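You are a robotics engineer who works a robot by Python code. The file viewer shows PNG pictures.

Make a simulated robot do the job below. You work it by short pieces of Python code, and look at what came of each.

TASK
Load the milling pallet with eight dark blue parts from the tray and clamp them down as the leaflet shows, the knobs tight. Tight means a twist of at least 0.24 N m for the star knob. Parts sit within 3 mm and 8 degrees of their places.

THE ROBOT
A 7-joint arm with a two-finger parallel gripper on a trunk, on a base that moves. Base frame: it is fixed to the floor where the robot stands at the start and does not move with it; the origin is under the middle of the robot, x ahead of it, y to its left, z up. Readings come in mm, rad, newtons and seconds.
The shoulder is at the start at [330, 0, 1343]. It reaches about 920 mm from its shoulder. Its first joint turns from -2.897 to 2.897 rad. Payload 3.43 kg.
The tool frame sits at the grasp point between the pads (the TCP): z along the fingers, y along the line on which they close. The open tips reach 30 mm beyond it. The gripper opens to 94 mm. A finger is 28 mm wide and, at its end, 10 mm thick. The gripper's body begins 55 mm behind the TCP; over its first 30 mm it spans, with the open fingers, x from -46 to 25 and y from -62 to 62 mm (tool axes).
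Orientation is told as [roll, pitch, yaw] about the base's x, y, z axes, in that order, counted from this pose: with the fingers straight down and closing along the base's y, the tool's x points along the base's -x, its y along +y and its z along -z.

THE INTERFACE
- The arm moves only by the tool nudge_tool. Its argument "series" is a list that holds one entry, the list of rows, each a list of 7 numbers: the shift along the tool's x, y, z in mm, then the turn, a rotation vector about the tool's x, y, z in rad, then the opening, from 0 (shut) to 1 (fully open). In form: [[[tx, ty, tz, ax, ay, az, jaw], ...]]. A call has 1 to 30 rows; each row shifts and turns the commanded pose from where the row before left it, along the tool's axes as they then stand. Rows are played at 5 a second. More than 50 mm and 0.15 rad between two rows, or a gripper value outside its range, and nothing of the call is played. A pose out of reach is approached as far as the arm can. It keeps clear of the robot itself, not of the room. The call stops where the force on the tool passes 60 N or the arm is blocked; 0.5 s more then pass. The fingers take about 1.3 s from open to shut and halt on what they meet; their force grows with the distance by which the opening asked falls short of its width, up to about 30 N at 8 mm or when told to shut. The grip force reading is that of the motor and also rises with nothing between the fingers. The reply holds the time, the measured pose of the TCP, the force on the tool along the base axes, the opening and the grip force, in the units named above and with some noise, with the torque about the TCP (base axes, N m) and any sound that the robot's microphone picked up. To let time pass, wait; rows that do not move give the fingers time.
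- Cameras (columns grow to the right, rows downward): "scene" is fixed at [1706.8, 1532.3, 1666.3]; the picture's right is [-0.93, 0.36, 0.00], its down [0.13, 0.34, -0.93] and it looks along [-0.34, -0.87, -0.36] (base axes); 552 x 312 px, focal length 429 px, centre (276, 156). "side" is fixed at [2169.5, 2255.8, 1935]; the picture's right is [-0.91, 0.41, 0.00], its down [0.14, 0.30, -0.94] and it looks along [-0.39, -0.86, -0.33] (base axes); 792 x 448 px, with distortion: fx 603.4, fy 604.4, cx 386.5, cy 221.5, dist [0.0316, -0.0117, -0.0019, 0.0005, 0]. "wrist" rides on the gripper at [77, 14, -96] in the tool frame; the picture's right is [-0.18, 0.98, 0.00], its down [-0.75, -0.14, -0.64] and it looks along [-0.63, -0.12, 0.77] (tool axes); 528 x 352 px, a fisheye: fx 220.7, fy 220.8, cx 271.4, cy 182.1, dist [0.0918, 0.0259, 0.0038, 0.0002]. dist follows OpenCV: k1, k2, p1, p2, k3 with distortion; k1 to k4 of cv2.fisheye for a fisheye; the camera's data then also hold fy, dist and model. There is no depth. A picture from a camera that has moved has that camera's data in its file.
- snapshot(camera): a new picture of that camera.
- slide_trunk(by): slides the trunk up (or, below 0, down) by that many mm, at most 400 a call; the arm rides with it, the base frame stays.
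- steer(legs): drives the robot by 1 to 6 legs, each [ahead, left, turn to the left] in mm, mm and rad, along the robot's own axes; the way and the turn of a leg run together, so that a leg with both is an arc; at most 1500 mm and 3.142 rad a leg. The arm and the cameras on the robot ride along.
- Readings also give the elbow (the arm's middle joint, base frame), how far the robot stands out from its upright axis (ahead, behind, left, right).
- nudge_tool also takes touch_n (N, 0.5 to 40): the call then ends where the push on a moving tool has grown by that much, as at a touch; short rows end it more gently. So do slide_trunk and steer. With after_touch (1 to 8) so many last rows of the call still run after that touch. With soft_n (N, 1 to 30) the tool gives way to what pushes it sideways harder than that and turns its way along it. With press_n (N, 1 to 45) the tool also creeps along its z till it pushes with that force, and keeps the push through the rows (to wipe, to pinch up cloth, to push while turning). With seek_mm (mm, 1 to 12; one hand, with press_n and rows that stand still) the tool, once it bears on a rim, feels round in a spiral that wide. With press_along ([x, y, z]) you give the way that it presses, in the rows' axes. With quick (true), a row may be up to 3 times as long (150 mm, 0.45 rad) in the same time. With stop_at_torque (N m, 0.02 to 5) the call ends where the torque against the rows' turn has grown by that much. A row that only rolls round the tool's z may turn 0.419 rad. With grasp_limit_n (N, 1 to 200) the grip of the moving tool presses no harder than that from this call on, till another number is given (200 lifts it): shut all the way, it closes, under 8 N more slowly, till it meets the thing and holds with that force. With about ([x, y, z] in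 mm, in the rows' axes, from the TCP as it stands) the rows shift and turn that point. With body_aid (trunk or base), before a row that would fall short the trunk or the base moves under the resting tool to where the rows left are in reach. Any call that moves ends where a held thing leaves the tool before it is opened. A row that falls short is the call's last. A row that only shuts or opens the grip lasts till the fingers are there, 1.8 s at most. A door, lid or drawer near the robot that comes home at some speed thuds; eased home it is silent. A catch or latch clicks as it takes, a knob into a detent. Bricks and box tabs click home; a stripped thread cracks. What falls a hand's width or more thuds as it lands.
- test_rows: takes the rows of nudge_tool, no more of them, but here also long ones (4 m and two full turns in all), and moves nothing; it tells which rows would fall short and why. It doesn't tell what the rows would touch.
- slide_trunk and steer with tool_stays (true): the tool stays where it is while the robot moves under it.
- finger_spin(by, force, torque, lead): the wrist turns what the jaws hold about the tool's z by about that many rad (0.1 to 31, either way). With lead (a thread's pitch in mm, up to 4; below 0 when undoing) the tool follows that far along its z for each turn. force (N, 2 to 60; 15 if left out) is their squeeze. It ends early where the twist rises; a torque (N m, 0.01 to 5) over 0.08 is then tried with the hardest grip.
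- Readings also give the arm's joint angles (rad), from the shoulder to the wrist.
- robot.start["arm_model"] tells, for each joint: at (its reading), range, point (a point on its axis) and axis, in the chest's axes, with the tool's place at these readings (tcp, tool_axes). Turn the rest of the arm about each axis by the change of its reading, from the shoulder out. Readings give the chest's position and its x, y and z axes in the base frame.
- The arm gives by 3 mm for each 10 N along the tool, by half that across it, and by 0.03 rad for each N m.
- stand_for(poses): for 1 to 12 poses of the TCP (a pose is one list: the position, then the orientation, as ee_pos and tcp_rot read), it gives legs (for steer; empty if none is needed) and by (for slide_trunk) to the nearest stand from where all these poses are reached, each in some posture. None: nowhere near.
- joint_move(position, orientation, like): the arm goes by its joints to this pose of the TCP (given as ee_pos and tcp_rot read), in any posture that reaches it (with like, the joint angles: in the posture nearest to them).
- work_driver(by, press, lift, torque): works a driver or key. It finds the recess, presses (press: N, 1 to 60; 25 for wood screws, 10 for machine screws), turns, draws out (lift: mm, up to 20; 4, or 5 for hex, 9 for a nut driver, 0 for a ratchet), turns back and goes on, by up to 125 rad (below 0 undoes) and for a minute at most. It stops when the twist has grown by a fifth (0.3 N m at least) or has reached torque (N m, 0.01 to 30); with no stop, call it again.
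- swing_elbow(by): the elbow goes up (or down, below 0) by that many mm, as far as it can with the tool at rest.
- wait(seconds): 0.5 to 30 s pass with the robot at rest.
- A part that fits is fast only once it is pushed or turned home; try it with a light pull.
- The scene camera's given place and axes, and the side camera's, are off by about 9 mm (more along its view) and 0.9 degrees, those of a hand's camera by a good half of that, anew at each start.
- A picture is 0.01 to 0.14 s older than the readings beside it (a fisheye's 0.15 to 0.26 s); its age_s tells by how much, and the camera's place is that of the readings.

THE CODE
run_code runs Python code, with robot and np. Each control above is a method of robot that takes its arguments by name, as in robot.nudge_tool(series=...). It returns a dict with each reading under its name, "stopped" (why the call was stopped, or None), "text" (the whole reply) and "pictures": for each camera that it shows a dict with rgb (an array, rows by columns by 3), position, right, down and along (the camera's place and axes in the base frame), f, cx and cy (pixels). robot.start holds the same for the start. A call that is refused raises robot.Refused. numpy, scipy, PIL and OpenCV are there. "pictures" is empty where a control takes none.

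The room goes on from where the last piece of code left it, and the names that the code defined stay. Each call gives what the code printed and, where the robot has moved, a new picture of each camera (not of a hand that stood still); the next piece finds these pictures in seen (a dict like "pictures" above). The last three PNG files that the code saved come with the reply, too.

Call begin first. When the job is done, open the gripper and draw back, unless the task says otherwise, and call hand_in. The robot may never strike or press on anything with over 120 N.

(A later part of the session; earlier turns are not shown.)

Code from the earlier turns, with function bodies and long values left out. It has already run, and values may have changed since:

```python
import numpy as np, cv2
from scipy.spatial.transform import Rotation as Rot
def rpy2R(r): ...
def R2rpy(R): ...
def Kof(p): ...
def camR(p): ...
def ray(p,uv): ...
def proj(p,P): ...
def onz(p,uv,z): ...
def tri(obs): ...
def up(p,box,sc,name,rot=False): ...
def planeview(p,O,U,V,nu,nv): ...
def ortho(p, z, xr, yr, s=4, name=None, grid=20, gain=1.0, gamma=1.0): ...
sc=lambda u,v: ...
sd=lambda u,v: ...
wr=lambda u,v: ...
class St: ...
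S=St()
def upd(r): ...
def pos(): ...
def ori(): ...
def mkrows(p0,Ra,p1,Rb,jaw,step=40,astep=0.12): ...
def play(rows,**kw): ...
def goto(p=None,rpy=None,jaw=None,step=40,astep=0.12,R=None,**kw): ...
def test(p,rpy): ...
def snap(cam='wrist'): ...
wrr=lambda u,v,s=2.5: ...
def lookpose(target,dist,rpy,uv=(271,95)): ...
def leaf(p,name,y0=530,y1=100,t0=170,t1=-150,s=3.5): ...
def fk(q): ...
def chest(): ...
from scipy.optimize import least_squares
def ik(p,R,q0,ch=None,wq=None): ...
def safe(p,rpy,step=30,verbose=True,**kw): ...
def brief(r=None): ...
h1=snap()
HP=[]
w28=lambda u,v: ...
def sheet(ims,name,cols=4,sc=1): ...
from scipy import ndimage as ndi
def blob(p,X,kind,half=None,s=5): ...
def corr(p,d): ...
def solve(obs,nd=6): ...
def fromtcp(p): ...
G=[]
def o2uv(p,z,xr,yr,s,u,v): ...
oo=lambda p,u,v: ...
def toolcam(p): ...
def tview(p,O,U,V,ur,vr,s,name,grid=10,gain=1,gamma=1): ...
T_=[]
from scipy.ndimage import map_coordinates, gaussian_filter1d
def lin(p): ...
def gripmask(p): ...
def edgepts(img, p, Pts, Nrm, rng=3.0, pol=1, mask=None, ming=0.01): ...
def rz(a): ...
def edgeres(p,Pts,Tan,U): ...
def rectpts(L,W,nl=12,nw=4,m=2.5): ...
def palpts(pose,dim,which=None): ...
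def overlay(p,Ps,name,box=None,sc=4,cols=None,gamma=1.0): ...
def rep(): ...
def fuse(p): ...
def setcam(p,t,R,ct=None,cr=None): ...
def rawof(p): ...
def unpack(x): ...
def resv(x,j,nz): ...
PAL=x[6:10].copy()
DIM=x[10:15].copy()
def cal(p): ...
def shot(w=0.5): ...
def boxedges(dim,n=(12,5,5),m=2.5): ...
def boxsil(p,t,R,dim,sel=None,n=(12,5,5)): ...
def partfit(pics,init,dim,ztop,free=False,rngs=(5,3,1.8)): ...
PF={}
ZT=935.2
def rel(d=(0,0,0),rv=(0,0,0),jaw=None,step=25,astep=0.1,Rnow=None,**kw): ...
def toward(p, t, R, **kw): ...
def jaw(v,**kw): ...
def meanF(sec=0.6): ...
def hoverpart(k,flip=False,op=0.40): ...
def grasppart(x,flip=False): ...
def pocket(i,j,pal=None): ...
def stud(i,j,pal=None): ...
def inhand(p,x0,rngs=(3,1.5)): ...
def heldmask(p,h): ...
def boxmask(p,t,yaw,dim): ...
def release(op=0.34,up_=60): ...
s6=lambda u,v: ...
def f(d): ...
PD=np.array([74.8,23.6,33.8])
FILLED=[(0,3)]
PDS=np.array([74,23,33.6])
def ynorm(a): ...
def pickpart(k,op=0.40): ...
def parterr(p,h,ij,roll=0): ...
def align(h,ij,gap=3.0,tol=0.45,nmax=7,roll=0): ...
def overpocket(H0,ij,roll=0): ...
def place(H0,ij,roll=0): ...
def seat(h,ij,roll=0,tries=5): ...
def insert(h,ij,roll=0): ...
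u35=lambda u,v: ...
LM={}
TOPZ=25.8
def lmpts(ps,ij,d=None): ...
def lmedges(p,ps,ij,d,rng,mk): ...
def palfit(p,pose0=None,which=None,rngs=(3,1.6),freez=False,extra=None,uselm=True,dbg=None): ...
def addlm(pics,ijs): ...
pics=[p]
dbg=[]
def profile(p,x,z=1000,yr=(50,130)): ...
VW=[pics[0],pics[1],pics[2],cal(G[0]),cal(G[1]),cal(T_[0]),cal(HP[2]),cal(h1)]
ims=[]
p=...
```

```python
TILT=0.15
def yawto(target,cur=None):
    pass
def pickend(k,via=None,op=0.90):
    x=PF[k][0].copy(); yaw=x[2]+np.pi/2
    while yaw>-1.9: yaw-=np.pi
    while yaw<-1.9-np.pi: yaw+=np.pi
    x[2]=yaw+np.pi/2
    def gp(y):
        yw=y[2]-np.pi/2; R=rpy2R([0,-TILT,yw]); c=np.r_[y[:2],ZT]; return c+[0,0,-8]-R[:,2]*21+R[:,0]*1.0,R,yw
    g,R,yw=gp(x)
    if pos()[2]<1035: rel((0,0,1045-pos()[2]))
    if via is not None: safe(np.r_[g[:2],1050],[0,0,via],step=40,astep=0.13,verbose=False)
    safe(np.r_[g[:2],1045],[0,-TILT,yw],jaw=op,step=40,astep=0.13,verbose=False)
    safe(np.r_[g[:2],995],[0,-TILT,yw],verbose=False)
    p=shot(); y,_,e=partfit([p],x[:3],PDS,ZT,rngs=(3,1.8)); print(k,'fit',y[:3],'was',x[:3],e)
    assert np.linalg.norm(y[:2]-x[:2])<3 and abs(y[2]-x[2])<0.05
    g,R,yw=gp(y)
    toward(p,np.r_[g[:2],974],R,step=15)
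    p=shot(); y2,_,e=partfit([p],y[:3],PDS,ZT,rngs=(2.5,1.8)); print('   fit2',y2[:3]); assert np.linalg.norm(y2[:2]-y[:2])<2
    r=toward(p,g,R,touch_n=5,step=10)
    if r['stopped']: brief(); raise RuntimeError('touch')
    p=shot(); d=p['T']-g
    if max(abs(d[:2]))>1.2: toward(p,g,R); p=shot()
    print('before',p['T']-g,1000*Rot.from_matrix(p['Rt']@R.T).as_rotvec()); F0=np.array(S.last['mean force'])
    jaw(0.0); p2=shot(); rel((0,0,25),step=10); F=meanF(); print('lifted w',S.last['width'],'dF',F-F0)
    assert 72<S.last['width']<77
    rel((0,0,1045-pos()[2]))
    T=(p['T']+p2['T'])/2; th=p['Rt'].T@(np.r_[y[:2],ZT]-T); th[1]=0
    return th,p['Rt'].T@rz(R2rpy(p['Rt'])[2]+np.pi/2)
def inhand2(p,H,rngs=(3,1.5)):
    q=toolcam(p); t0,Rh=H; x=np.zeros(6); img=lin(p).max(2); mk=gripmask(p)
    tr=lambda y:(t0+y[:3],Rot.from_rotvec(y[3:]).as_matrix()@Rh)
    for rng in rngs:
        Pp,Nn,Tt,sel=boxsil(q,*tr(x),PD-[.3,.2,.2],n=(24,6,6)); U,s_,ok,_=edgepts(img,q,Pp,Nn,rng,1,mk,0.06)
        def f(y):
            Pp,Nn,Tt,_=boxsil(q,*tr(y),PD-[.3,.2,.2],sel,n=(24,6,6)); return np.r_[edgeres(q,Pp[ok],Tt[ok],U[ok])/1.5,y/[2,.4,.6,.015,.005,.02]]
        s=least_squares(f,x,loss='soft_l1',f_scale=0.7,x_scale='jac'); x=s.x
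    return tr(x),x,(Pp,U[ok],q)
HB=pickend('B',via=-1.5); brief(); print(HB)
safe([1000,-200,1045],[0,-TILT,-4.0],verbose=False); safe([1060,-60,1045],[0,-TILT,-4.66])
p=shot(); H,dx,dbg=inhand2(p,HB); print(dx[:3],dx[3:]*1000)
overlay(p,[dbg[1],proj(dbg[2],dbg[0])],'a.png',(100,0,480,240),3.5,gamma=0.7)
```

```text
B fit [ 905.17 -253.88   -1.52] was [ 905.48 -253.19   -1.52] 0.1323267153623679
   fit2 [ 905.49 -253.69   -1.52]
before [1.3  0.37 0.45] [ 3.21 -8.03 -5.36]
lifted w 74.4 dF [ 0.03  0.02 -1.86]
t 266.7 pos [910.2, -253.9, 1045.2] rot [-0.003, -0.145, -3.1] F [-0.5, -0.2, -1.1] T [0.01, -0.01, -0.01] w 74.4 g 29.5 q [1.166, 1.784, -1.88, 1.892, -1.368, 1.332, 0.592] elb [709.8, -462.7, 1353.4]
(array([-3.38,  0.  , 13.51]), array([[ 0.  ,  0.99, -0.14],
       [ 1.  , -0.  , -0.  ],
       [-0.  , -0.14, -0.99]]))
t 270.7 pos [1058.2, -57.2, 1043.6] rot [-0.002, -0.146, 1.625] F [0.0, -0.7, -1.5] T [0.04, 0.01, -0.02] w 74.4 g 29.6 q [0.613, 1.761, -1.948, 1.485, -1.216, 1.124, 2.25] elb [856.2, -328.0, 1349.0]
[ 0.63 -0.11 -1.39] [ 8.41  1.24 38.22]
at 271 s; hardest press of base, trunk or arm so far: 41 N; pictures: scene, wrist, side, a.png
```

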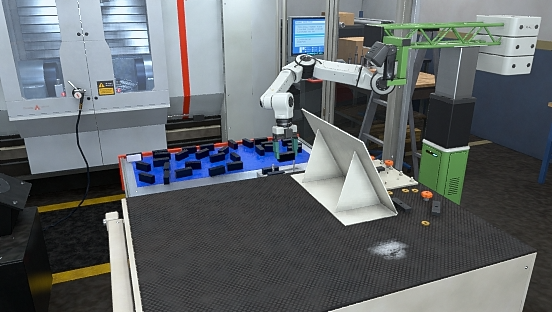

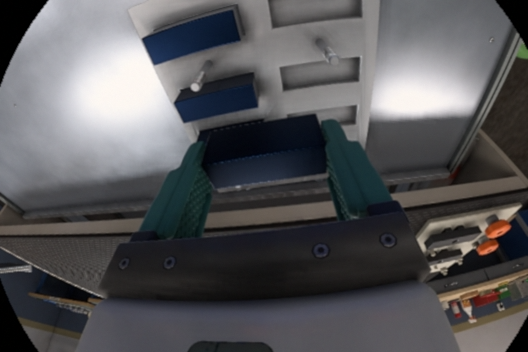

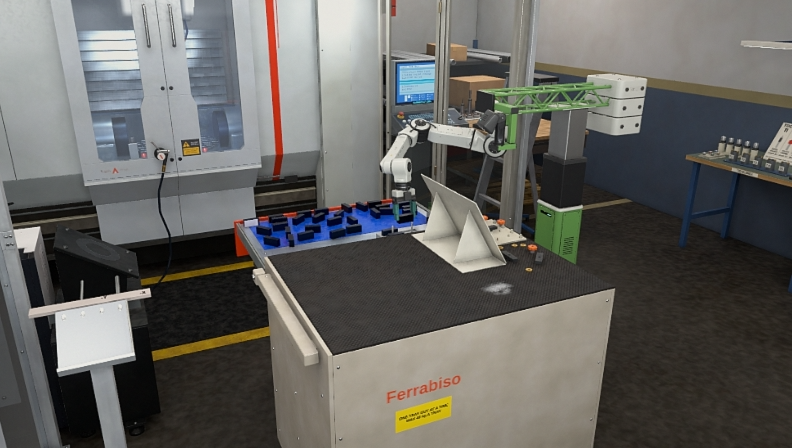

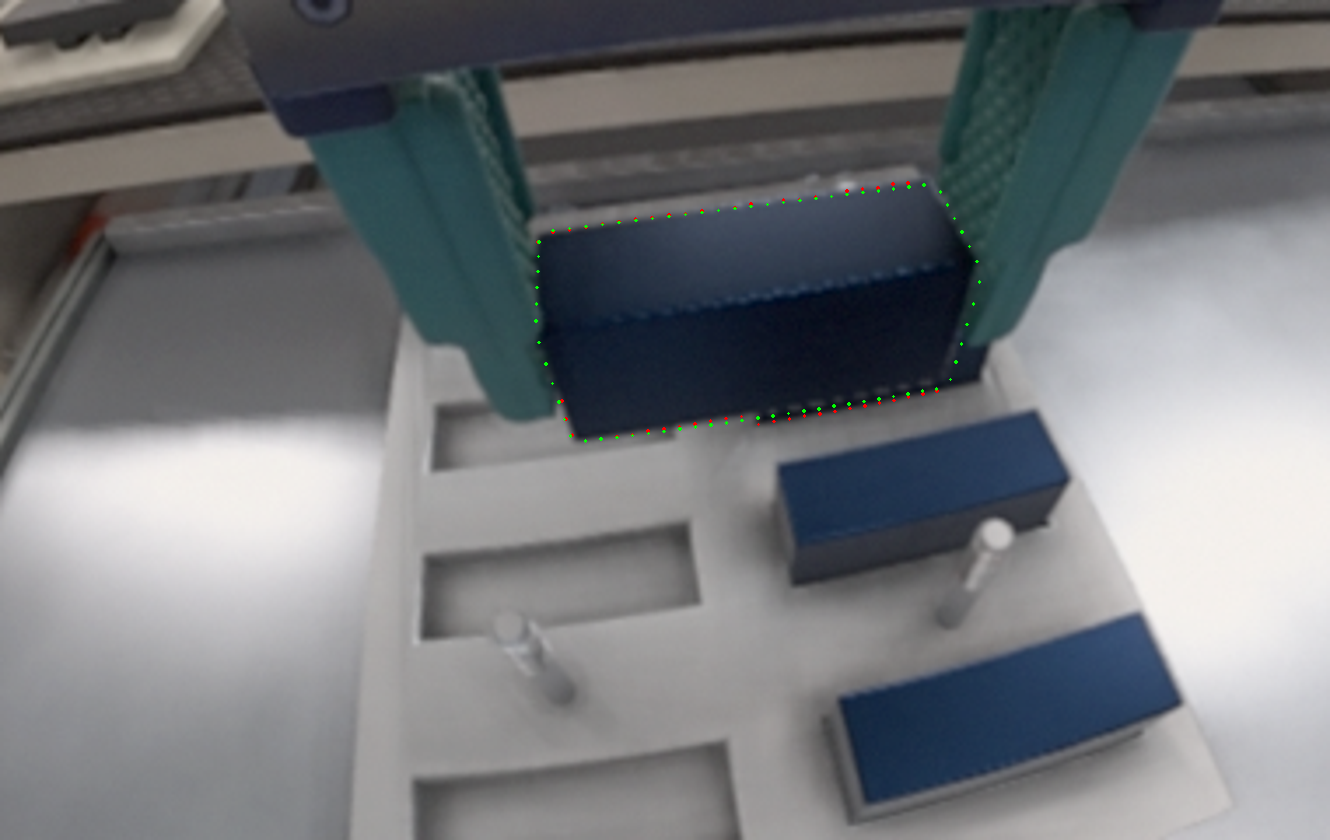

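```python
def cleanfit(HB):
    safe([880,-130,1035],[0,-TILT,-4.66],verbose=False)
    p=shot(); H,dx,dbg=inhand2(p,HB); print('inhand',dx[:3],dx[3:]*1000,len(dbg[1]))
    overlay(p,[dbg[1],proj(dbg[2],dbg[0])],'a.png',(150,80,380,220),6,gamma=0.7); rel((0,0,15))
    return H
H=cleanfit(HB)
def heldmask2(p,H,dim=None):
    q=toolcam(p); P=np.vstack([e[0] for e in boxedges((PD if dim is None else dim)+[2,2,0],m=0)])@H[1].T+H[0]
    m=np.zeros((352,528),np.uint8); cv2.fillConvexPoly(m,cv2.convexHull(proj(q,P).astype(np.int32)),1); return ndi.binary_dilation(m,iterations=3)
def parterr2(p,H,ij,dbg=None):
    ps,n2,e=palfit(p,freez=True,extra=heldmask2(p,H),dbg=dbg)
    R=p['Rt']@H[1]; bot=p['T']+p['Rt']@H[0]-R[:,2]*PD[2]
    Rg=rz(ps[3]+(np.pi if R[0,0]<0 else 0))
    return pocket(*ij,ps)-bot,Rot.from_matrix(Rg@R.T).as_rotvec(),ps,n2,bot
def toolfor(H,bot,yaw):
    Rp=rz(yaw+(np.pi if (ori()@H[1])[0,0]<0 else 0)); R=Rp@H[1].T; return np.array(bot)+[0,0,PD[2]]-R@H[0],R
t,R=toolfor(H,pocket(0,0)+[0,0,85],PAL[3]); print(t,R2rpy(R))
safe([t[0],-60,t[2]],R2rpy(R),verbose=False); safe(t+[0,-3,0],R2rpy(R),step=20)
p=shot(); dbg=[]; print(parterr2(p,H,(0,0),dbg)); overlay(p,dbg,'b.png',(100,0,480,240),3.5,gamma=0.7)
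up(robot.snapshot(camera='scene')['pictures']['scene'],(240,60,400,200),7,'c.png')
```

```text
inhand [-0.93 -0.07  0.06] [-1.97 -0.27  0.81] 55
[1096.87   48.9  1053.03] [-0.   -0.14  1.62]
t 277.7 pos [1097.2, 45.8, 1053.0] rot [-0.011, -0.147, 1.623] F [0.6, -0.8, -1.6] T [-0.03, -0.01, 0.0] w 74.4 g 30.2 q [0.337, 1.728, -1.95, 1.229, -1.176, 1.169, 2.288] elb [895.5, -237.4, 1334.9]
(array([ -0.88,   3.45, -85.32]), array([-0.  ,  0.01,  0.  ]), array([1050.43,  -33.5 ,  921.26,    0.05]), 113, array([1096.74,   51.52, 1006.58]))
at 278 s; hardest press of base, trunk or arm so far: 41 N; pictures: scene, wrist, side, a.png, b.png, c.png
```

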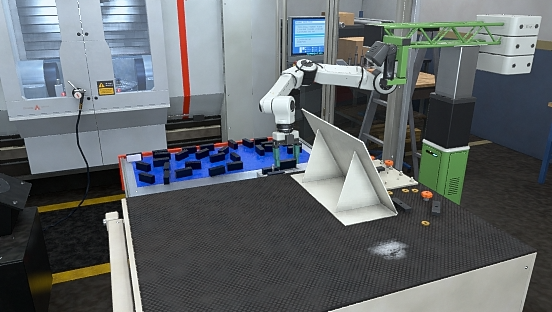

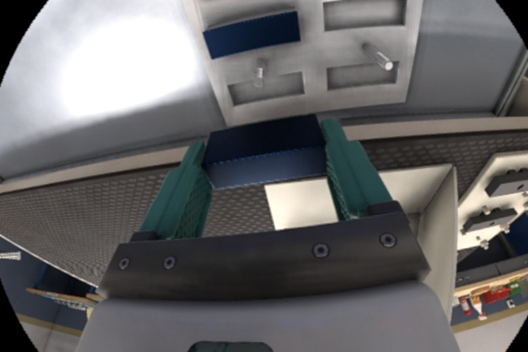

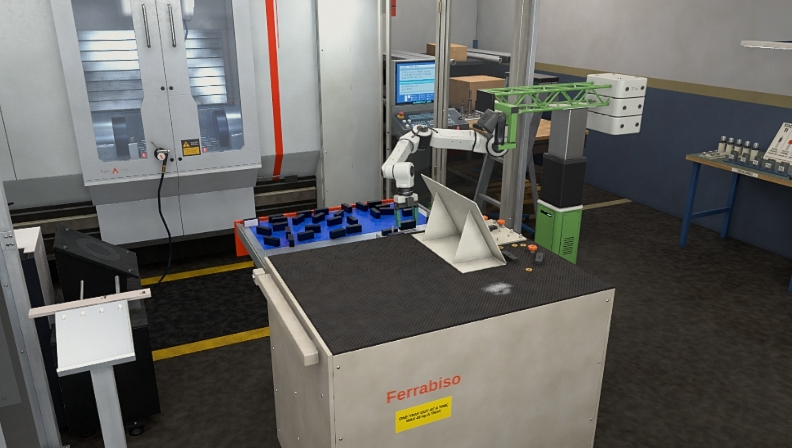

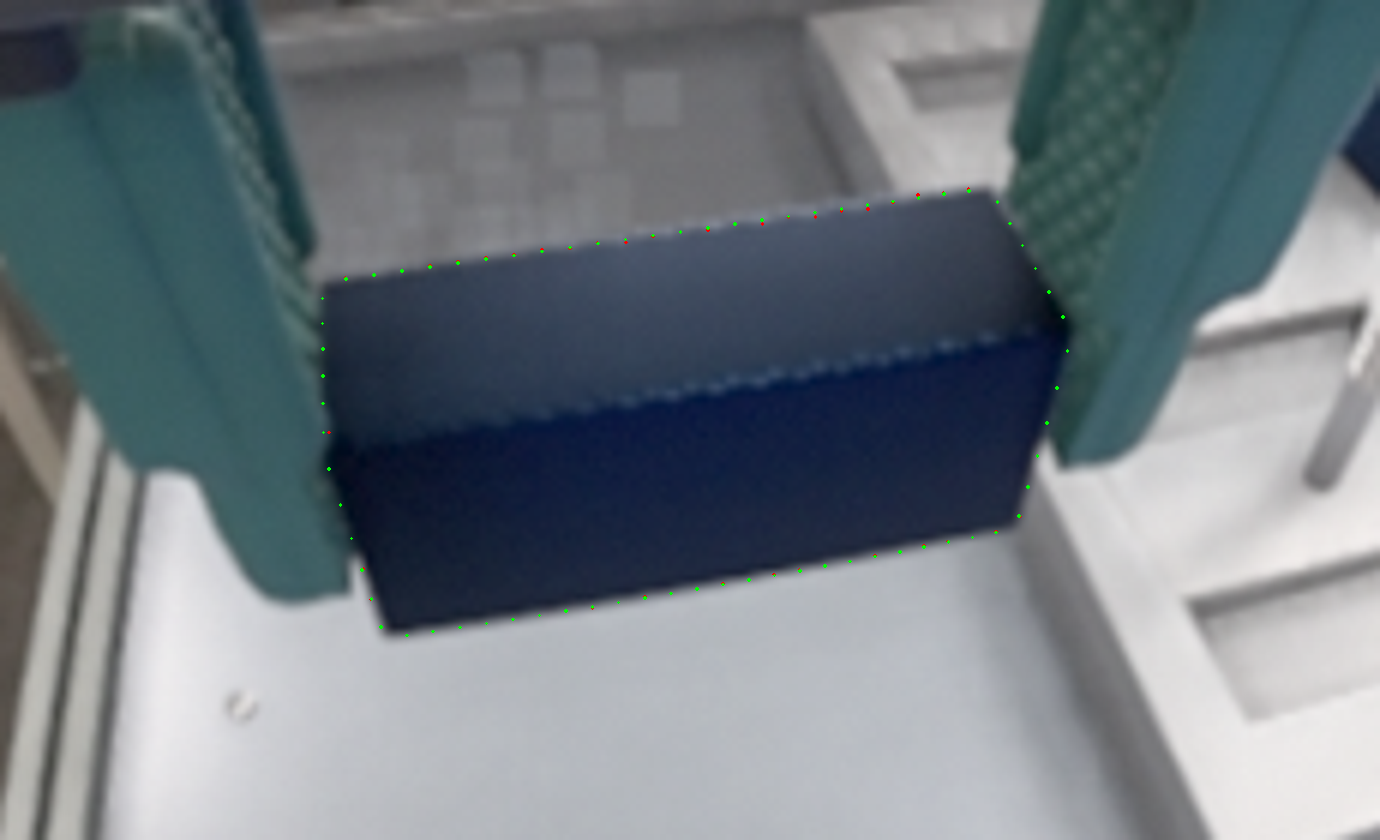

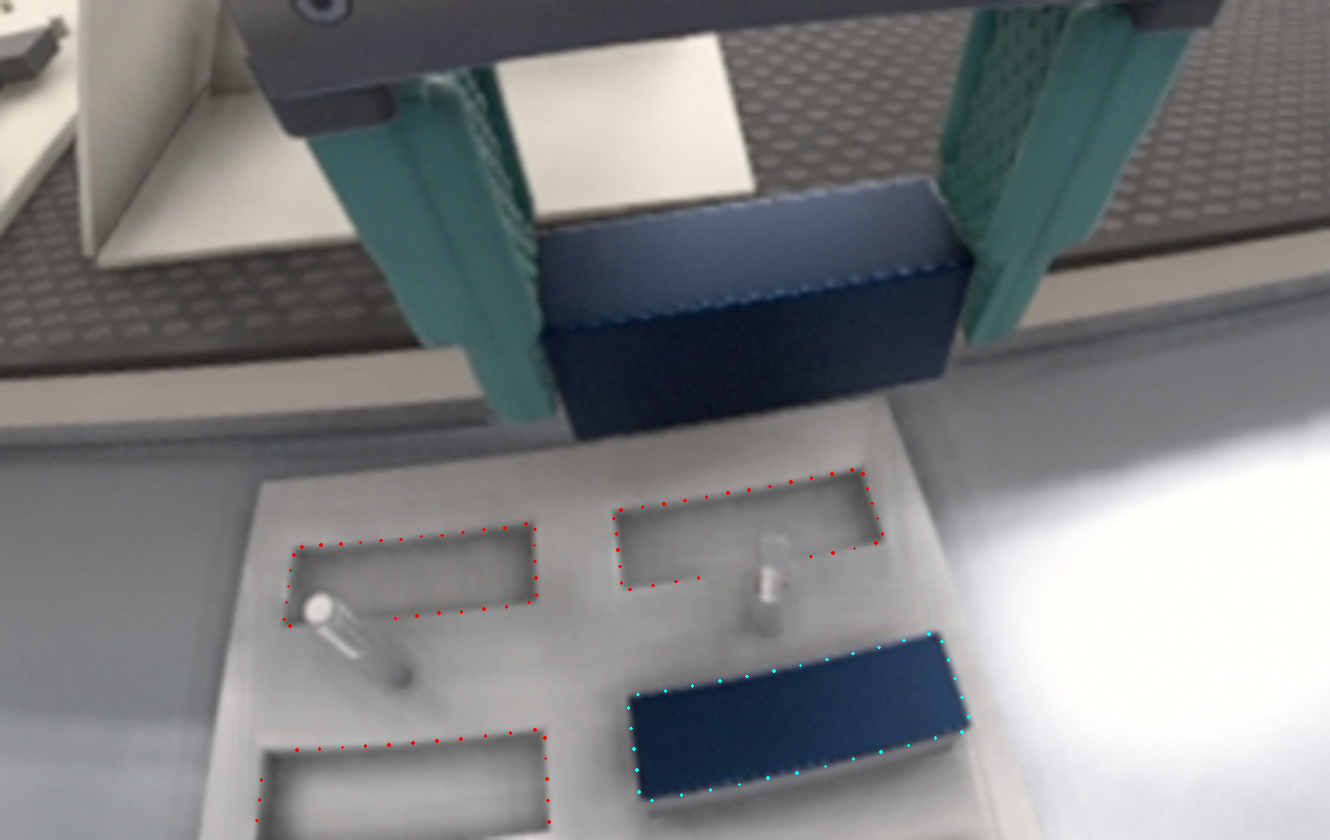

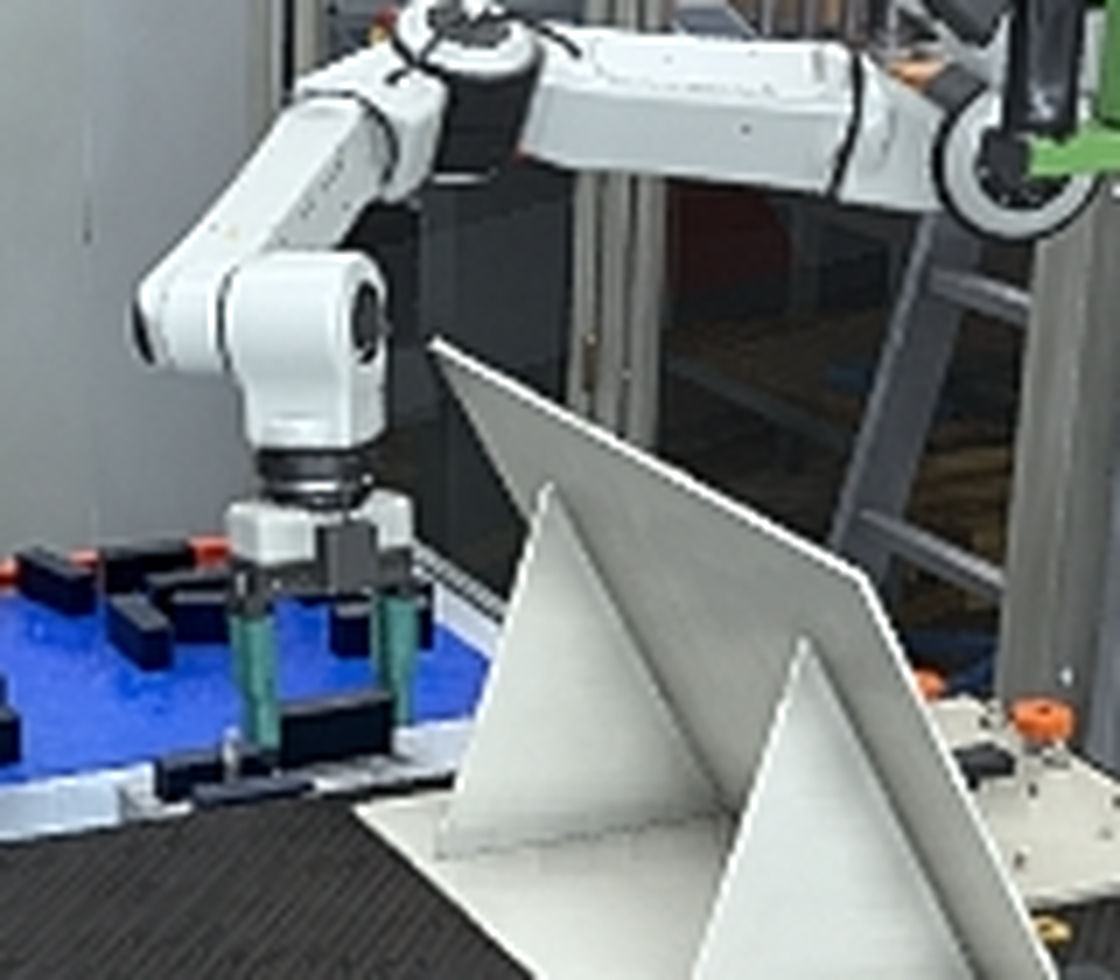

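```python
def align2(H,ij,gap=2.0,tol=0.45,nmax=7):
    for it in range(nmax):
        p=shot(); err,rv,ps,n2,bot=parterr2(p,H,ij); print('  err',err,'rv',rv*1000,'n',n2,'pal',ps[:3]-PAL[:3])
        if max(abs(err[:2]))<tol and abs(err[2]+gap)<1.3 and abs(rv[2])<0.008 and max(abs(rv[:2]))<0.012: break
        if it==nmax-1: break
        if max(abs(rv))<0.005: rv=rv*0
        d=err+[0,0,gap]-np.cross(rv,bot-p['T'])
        if abs(d[2])<5: d=d*0.85
        rel(d,rv,Rnow=p['Rt'],step=10)
    return p,err
def seat2(H,ij,tries=4):
    for k in range(tries):
        p=shot(); err,rv,ps,n2,bot=parterr2(p,H,ij); print('  state',err,rv*1000,S.last['mean force'])
        if err[2]>6.3: return True,p
        for m in range(3):
            if max(abs(err[:2]))<0.4 or err[2]>2: break
            rel(np.r_[err[:2],0.5 if m==0 else 0],Rnow=p['Rt']); p=shot(); err,rv,ps,n2,bot=parterr2(p,H,ij); print('   adj',err)
        r=rel((0,0,-(12-err[2])),step=2,touch_n=4)
    return False,p
def lowerend(H,ij):
    for gap in (45,12):
        p=shot(); err,rv,ps,n2,bot=parterr2(p,H,ij); print('  high',err,rv*1000)
        r=rel(err+[0,-2.5,gap]-np.cross(rv,bot-p['T']),rv,Rnow=p['Rt'],step=10,touch_n=4)
        if r['stopped']: brief(); raise RuntimeError('touch')
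    align2(H,ij); rel((0,0,-14),step=2,touch_n=4)
    return seat2(H,ij)
ok,p=lowerend(H,(0,0)); print(ok); brief()
dbg=[]; parterr2(p,H,(0,0),dbg); overlay(p,dbg,'b.png',(100,0,480,240),3.5,gamma=0.7)
```

```text
high [ -0.78   3.59 -85.06] [-4.89  5.57  2.  ]
  high [ -0.03   3.77 -43.32] [2.4  1.85 2.21]
  err [ -0.83   1.78 -11.21] rv [-0.84 -6.85  3.04] n 91 pal [-0.07 -0.94  1.64]
  err [ 0.76  0.94 -2.7 ] rv [ 4.39  0.3  -5.35] n 88 pal [ 0.32 -0.1   0.97]
  err [ 0.05 -0.31 -2.77] rv [-4.49  3.47  3.17] n 91 pal [-0.12 -0.45  0.02]
  state [-0.57 -0.3   8.9 ] [-6.58  5.35  4.25] [0.28, 1.09, -1.31]
True
t 288.0 pos [1096.0, 48.3, 960.3] rot [-0.01, -0.148, 1.622] F [0.5, 1.8, -1.5] T [0.06, 0.02, 0.01] w 74.4 g 29.8 q [0.295, 1.585, -2.025, 1.154, -1.246, 1.058, 2.267] elb [901.7, -227.3, 1279.0]
   | mean force: [0.28, 1.09, -1.31]
at 288 s; hardest press of base, trunk or arm so far: 41 N; pictures: scene, wrist, side, b.png
```

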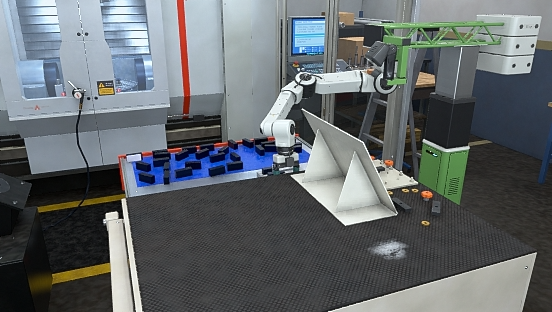

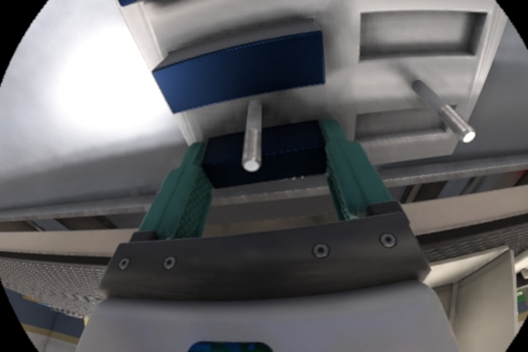

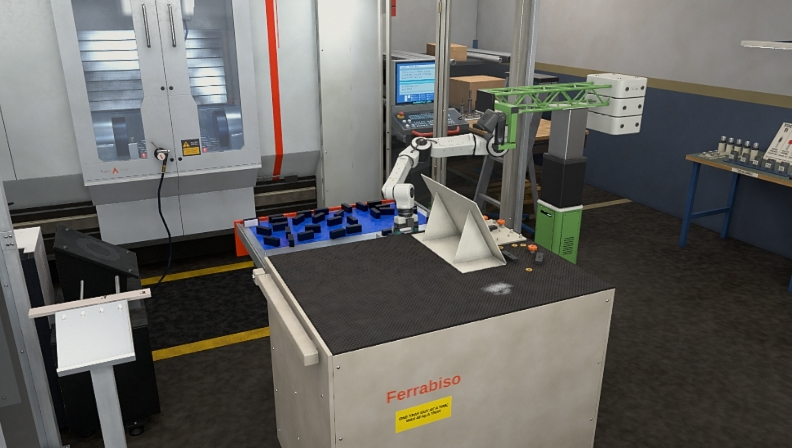

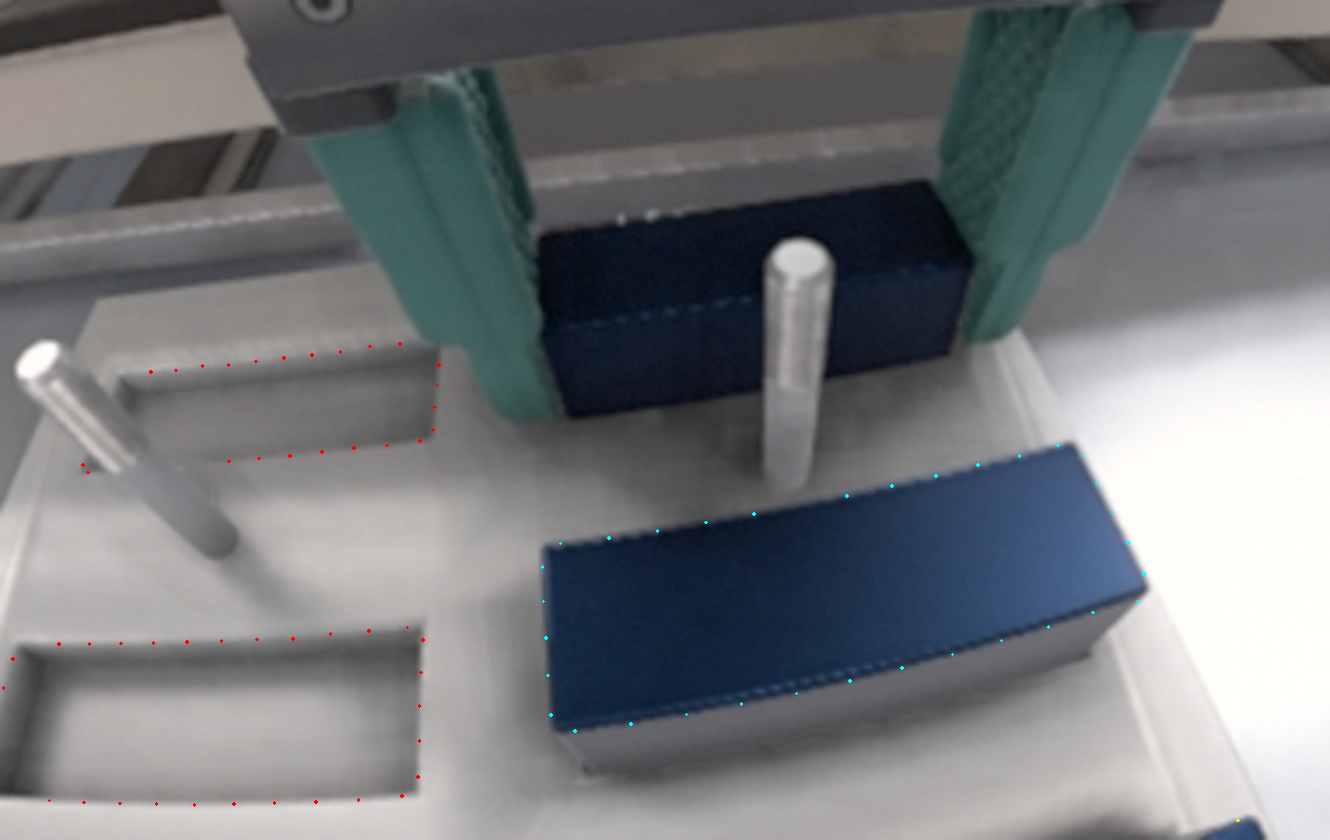

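```python
def releaseend():
    jaw(0.87); rel((0,-2,25),step=8); rel((0,-6,60),step=20); rel((0,-60,5))
releaseend(); FILLED.append((0,0)); brief()
p=shot(); addlm([p],[(0,0)])
safe([950,-200,1050],[0,-TILT,-3.9],verbose=False)
HB=pickend('A'); brief(); print(HB)
H=cleanfit(HB)
t,R=toolfor(H,pocket(1,0)+[0,0,75],PAL[3]); print(t,R2rpy(R))
safe([t[0],-60,t[2]],R2rpy(R),verbose=False); safe(t+[0,-3,0],R2rpy(R),step=20)
p=shot(); dbg=[]; print(parterr2(p,H,(1,0),dbg)); overlay(p,dbg,'b.png',(100,0,480,240),3.5,gamma=0.7)
```

```text
t 292.7 pos [1095.7, -18.9, 1051.3] rot [-0.01, -0.15, 1.622] F [0.7, 0.7, -0.8] T [-0.02, -0.01, 0.01] w 81.4 g 0.1 q [0.478, 1.737, -1.95, 1.299, -1.178, 1.159, 2.211] elb [875.9, -283.5, 1338.9]
LM (0, 0) [ 0.15 -0.96] -0.0024 17 0.19953517659629516
A fit [ 829.46 -251.76   -2.07] was [ 830.16 -252.21   -2.06] 0.2285134694021353
   fit2 [ 829.24 -250.49   -2.07]
before [1.05 1.61 0.75] [ 0.93 -0.73  1.69]
lifted w 74.5 dF [ 0.   -0.02 -1.69]
t 306.6 pos [834.4, -255.3, 1044.8] rot [0.0, -0.15, 2.645] F [0.6, 0.0, -1.5] T [-0.02, 0.0, 0.01] w 74.5 g 29.8 q [1.349, 1.834, -1.909, 2.124, -1.361, 1.204, 1.143] elb [646.3, -486.0, 1374.3]
(array([-2.  ,  0.  , 13.72]), array([[-0.  ,  0.99, -0.15],
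       [ 1.  , -0.  , -0.  ],
       [-0.  , -0.15, -0.99]]))
inhand [-0.06  0.    0.11] [-1.65 -0.37  1.85] 58
[ 996.93   45.98 1043.57] [-0.   -0.15  1.62]
t 313.4 pos [999.8, 41.7, 1041.3] rot [0.0, -0.143, 1.618] F [-0.5, -0.6, -2.6] T [-0.02, -0.01, 0.04] w 74.5 g 29.2 q [0.461, 1.759, -1.923, 1.63, -1.311, 1.089, 2.583] elb [881.2, -277.4, 1351.6]
(array([ -1.61,   3.94, -73.12]), array([ 0., -0.,  0.]), array([1051.51,  -33.55,  921.6 ,    0.05]), 126, array([998.65,  45.71, 994.72]))
at 314 s; hardest press of base, trunk or arm so far: 41 N; pictures: scene, wrist, side, a.png, b.png
```

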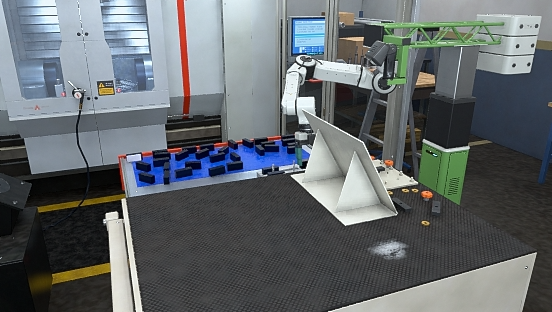

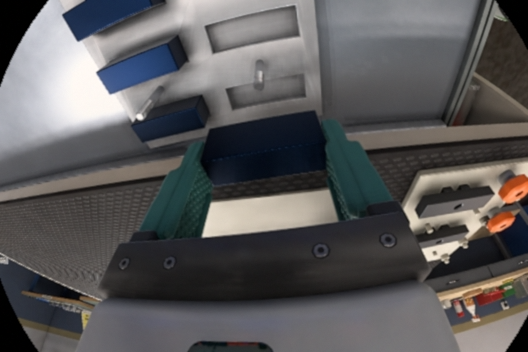

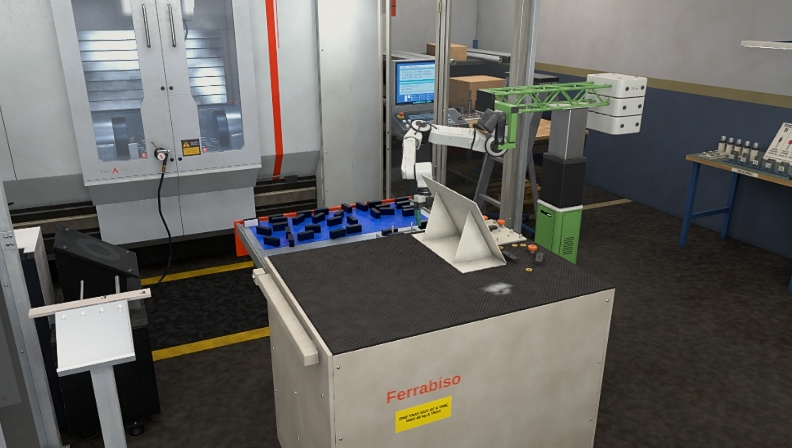

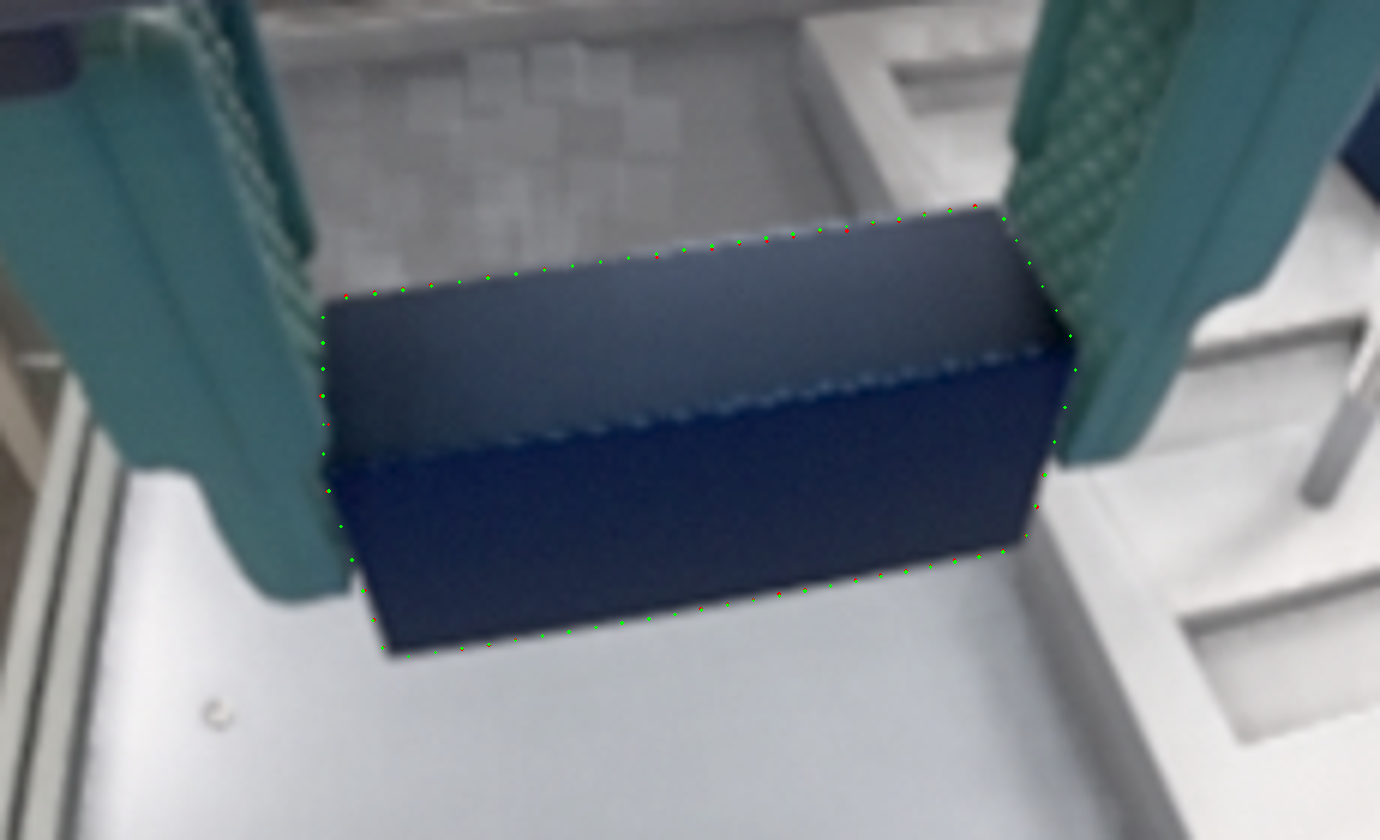

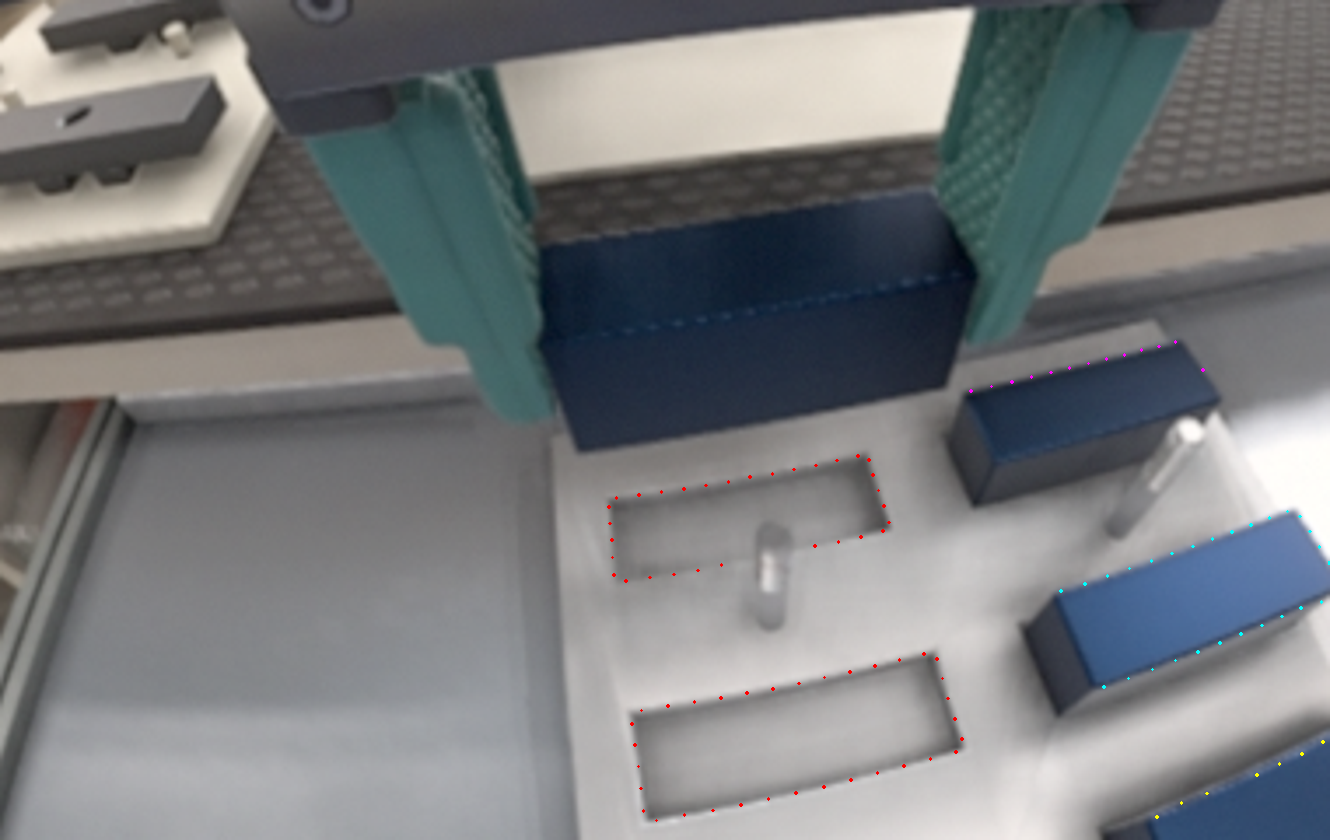

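```python
ok,p=lowerend(H,(1,0)); print(ok); brief()
dbg=[]; parterr2(p,H,(1,0),dbg); overlay(p,dbg,'a.png',(100,0,480,240),3.5,gamma=0.7)
if ok:
    releaseend(); FILLED.append((1,0)); brief(); p=shot(); addlm([p],[(1,0)]); overlay(p,[],'b.png',(100,0,480,240),3.5,gamma=0.7)
```

```text
high [ -1.6    4.1  -73.14] [ 4.43 -1.47  5.1 ]
  high [  0.27   2.46 -45.17] [-3.59 -1.38 -4.42]
  err [  1.85   2.92 -12.18] rv [5.26 2.88 1.94] n 83 pal [0.88 0.24 1.17]
  err [-1.76  0.17 -1.75] rv [4.83 3.38 2.23] n 79 pal [ 0.12 -0.54  0.27]
  err [ 0.33  0.38 -1.98] rv [5.16 3.21 1.71] n 77 pal [ 0.16 -0.32  0.62]
  state [ 0.98  0.61 -0.22] [2.64 3.04 2.35] [0.48, 0.47, -1.2]
   adj [0.27 0.05 0.54]
  state [-0.59 -0.29  8.6 ] [-3.63  3.67  3.55] [-1.05, 0.35, -1.27]
True
t 326.5 pos [997.2, 46.7, 960.3] rot [-0.008, -0.153, 1.622] F [-1.1, -0.7, -1.4] T [0.01, 0.07, -0.03] w 74.5 g 29.9 q [0.419, 1.635, -2.023, 1.573, -1.417, 0.986, 2.588] elb [886.8, -266.7, 1301.0]
   | mean force: [-1.05, 0.35, -1.27]
t 330.8 pos [995.4, -20.3, 1049.8] rot [-0.008, -0.155, 1.623] F [-0.5, 0.5, -0.3] T [0.0, 0.02, -0.04] w 81.4 g 0.0 q [0.625, 1.787, -1.915, 1.712, -1.299, 1.079, 2.484] elb [852.0, -328.1, 1358.5]
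LM (1, 0) [ 0.37 -0.92] 0.0014 23 0.18306439848148395
at 331 s; hardest press of base, trunk or arm so far: 41 N; pictures: scene, wrist, side, a.png, b.png
```

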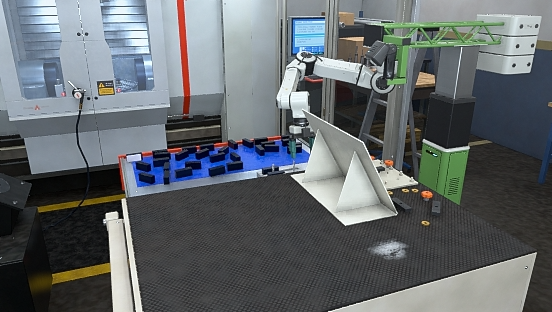

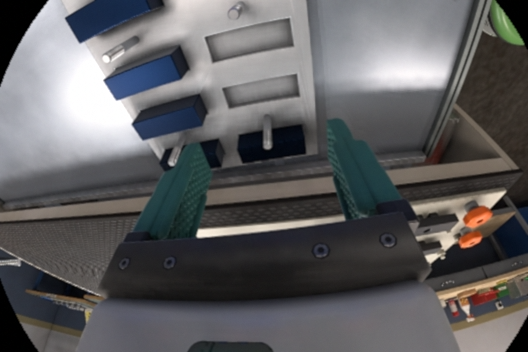

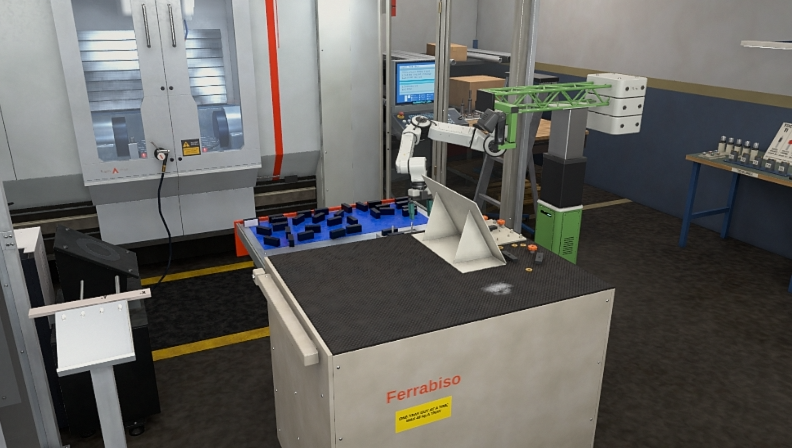

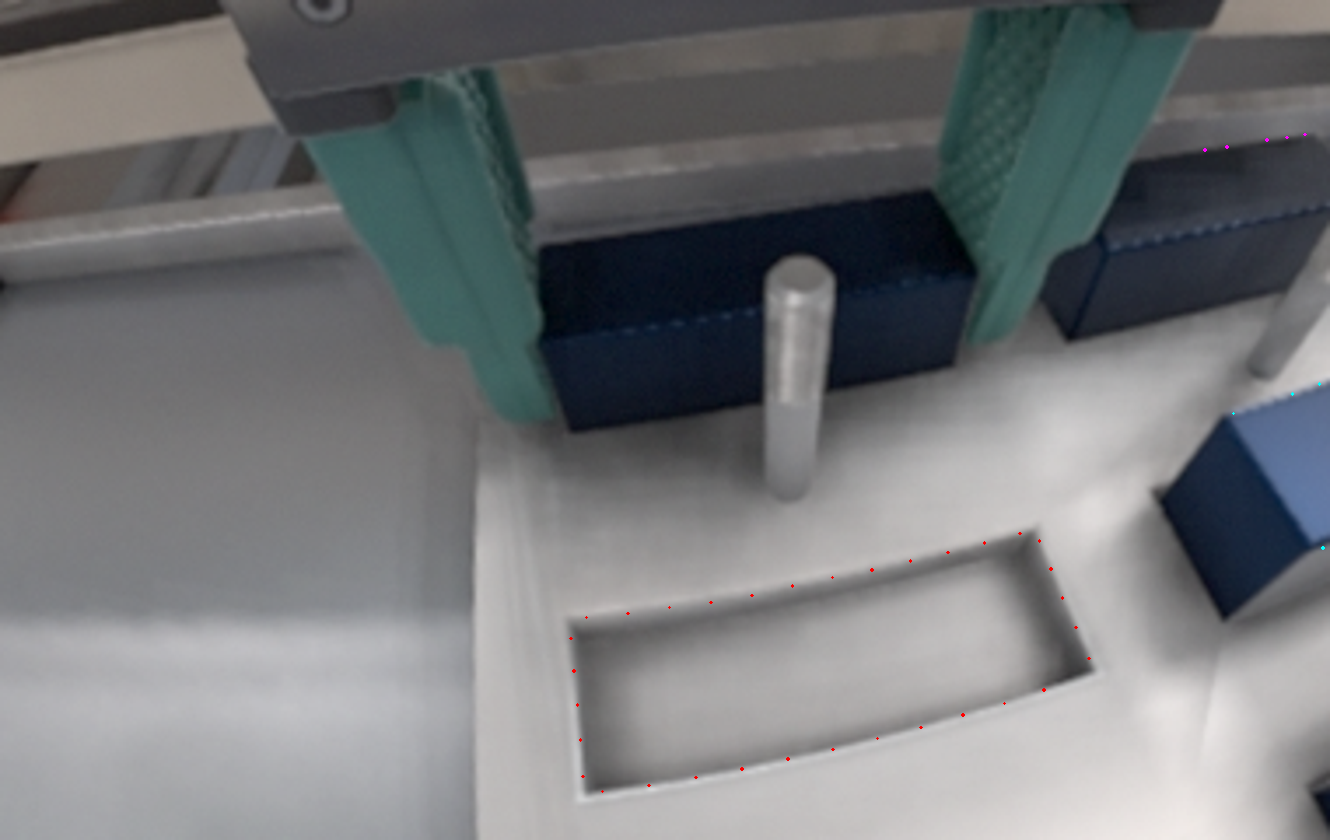

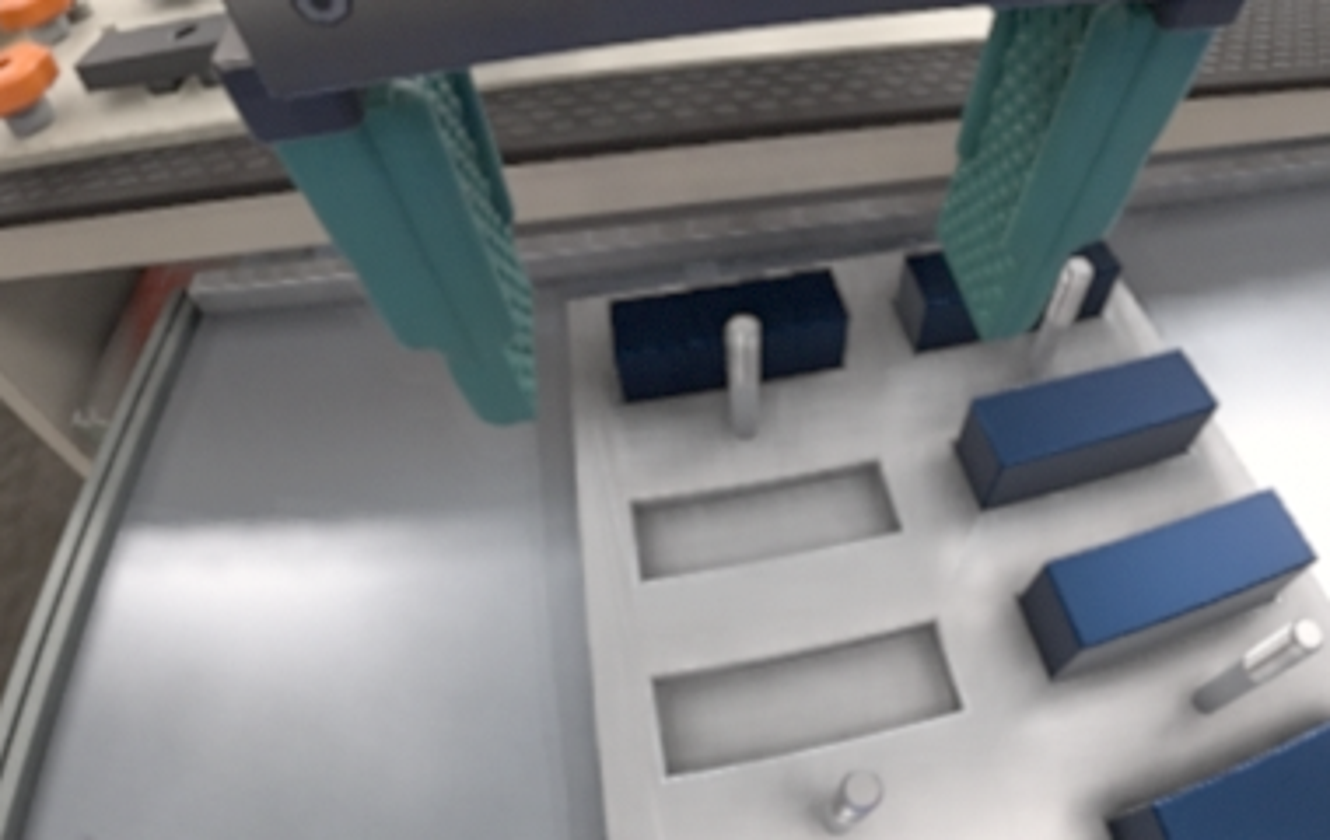

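```python
safe([960,-200,1055],[0,0,-3.6],verbose=False,astep=0.13); safe([930,-300,1055],[0,0,-1.8],verbose=False,astep=0.13)
H0=pickpart('F',0.36); ok=place(H0,(1,1))
p=shot(); 
if ok: addlm([p],[(1,1)])
overlay(p,[],'a.png',(100,0,480,240),3.5,gamma=0.7)
```

```text
F fit [ 882.48 -369.07    0.02] was [ 880.69 -368.66    0.01] 0.724856802113968
before [  0.63   0.37 945.71] [-4.37  1.47 -0.01]
lifted w 23.5 dF [-0.2  -0.56 -1.77]
inhand [24.49  0.17 10.43] [  0.09 -27.34] 41
  err [  2.45  -2.47 -26.19] rv [-1.93 28.92 -0.12] n 116 pal [ 0.09 -0.52  0.34]
  err [-1.26  0.81 -0.24] rv [-3.21 -6.2   0.63] n 85 pal [-0.21  0.12  0.19]
  err [-0.68  0.78 -1.96] rv [8.43 0.08 1.63] n 90 pal [ 0.36 -1.01  0.53]
  err [ 0.18 -0.14 -3.18] rv [-1.42  3.62  1.17] n 92 pal [ 0.37  0.15 -0.3 ]
  state [-0.31 -0.13  4.92] [-2.89  4.69  0.04] [2.29, -0.42, -2.74]
  state [-0.38 -0.16  6.05] [-2.21  3.21  0.99] [0.78, -0.76, -1.45]
  state [-0.37 -0.16  6.18] [-1.92  3.53  0.64] [2.57, -1.2, -1.32]
  state [-0.37 -0.17  6.22] [-2.03  3.44  0.84] [2.32, -1.2, -1.02]
  state [-0.38 -0.17  6.2 ] [-2.09  3.41  0.7 ] [2.18, -1.44, -0.92]
NOT SEATED
at 371 s; hardest press of base, trunk or arm so far: 41 N; pictures: scene, wrist, side, a.png
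```

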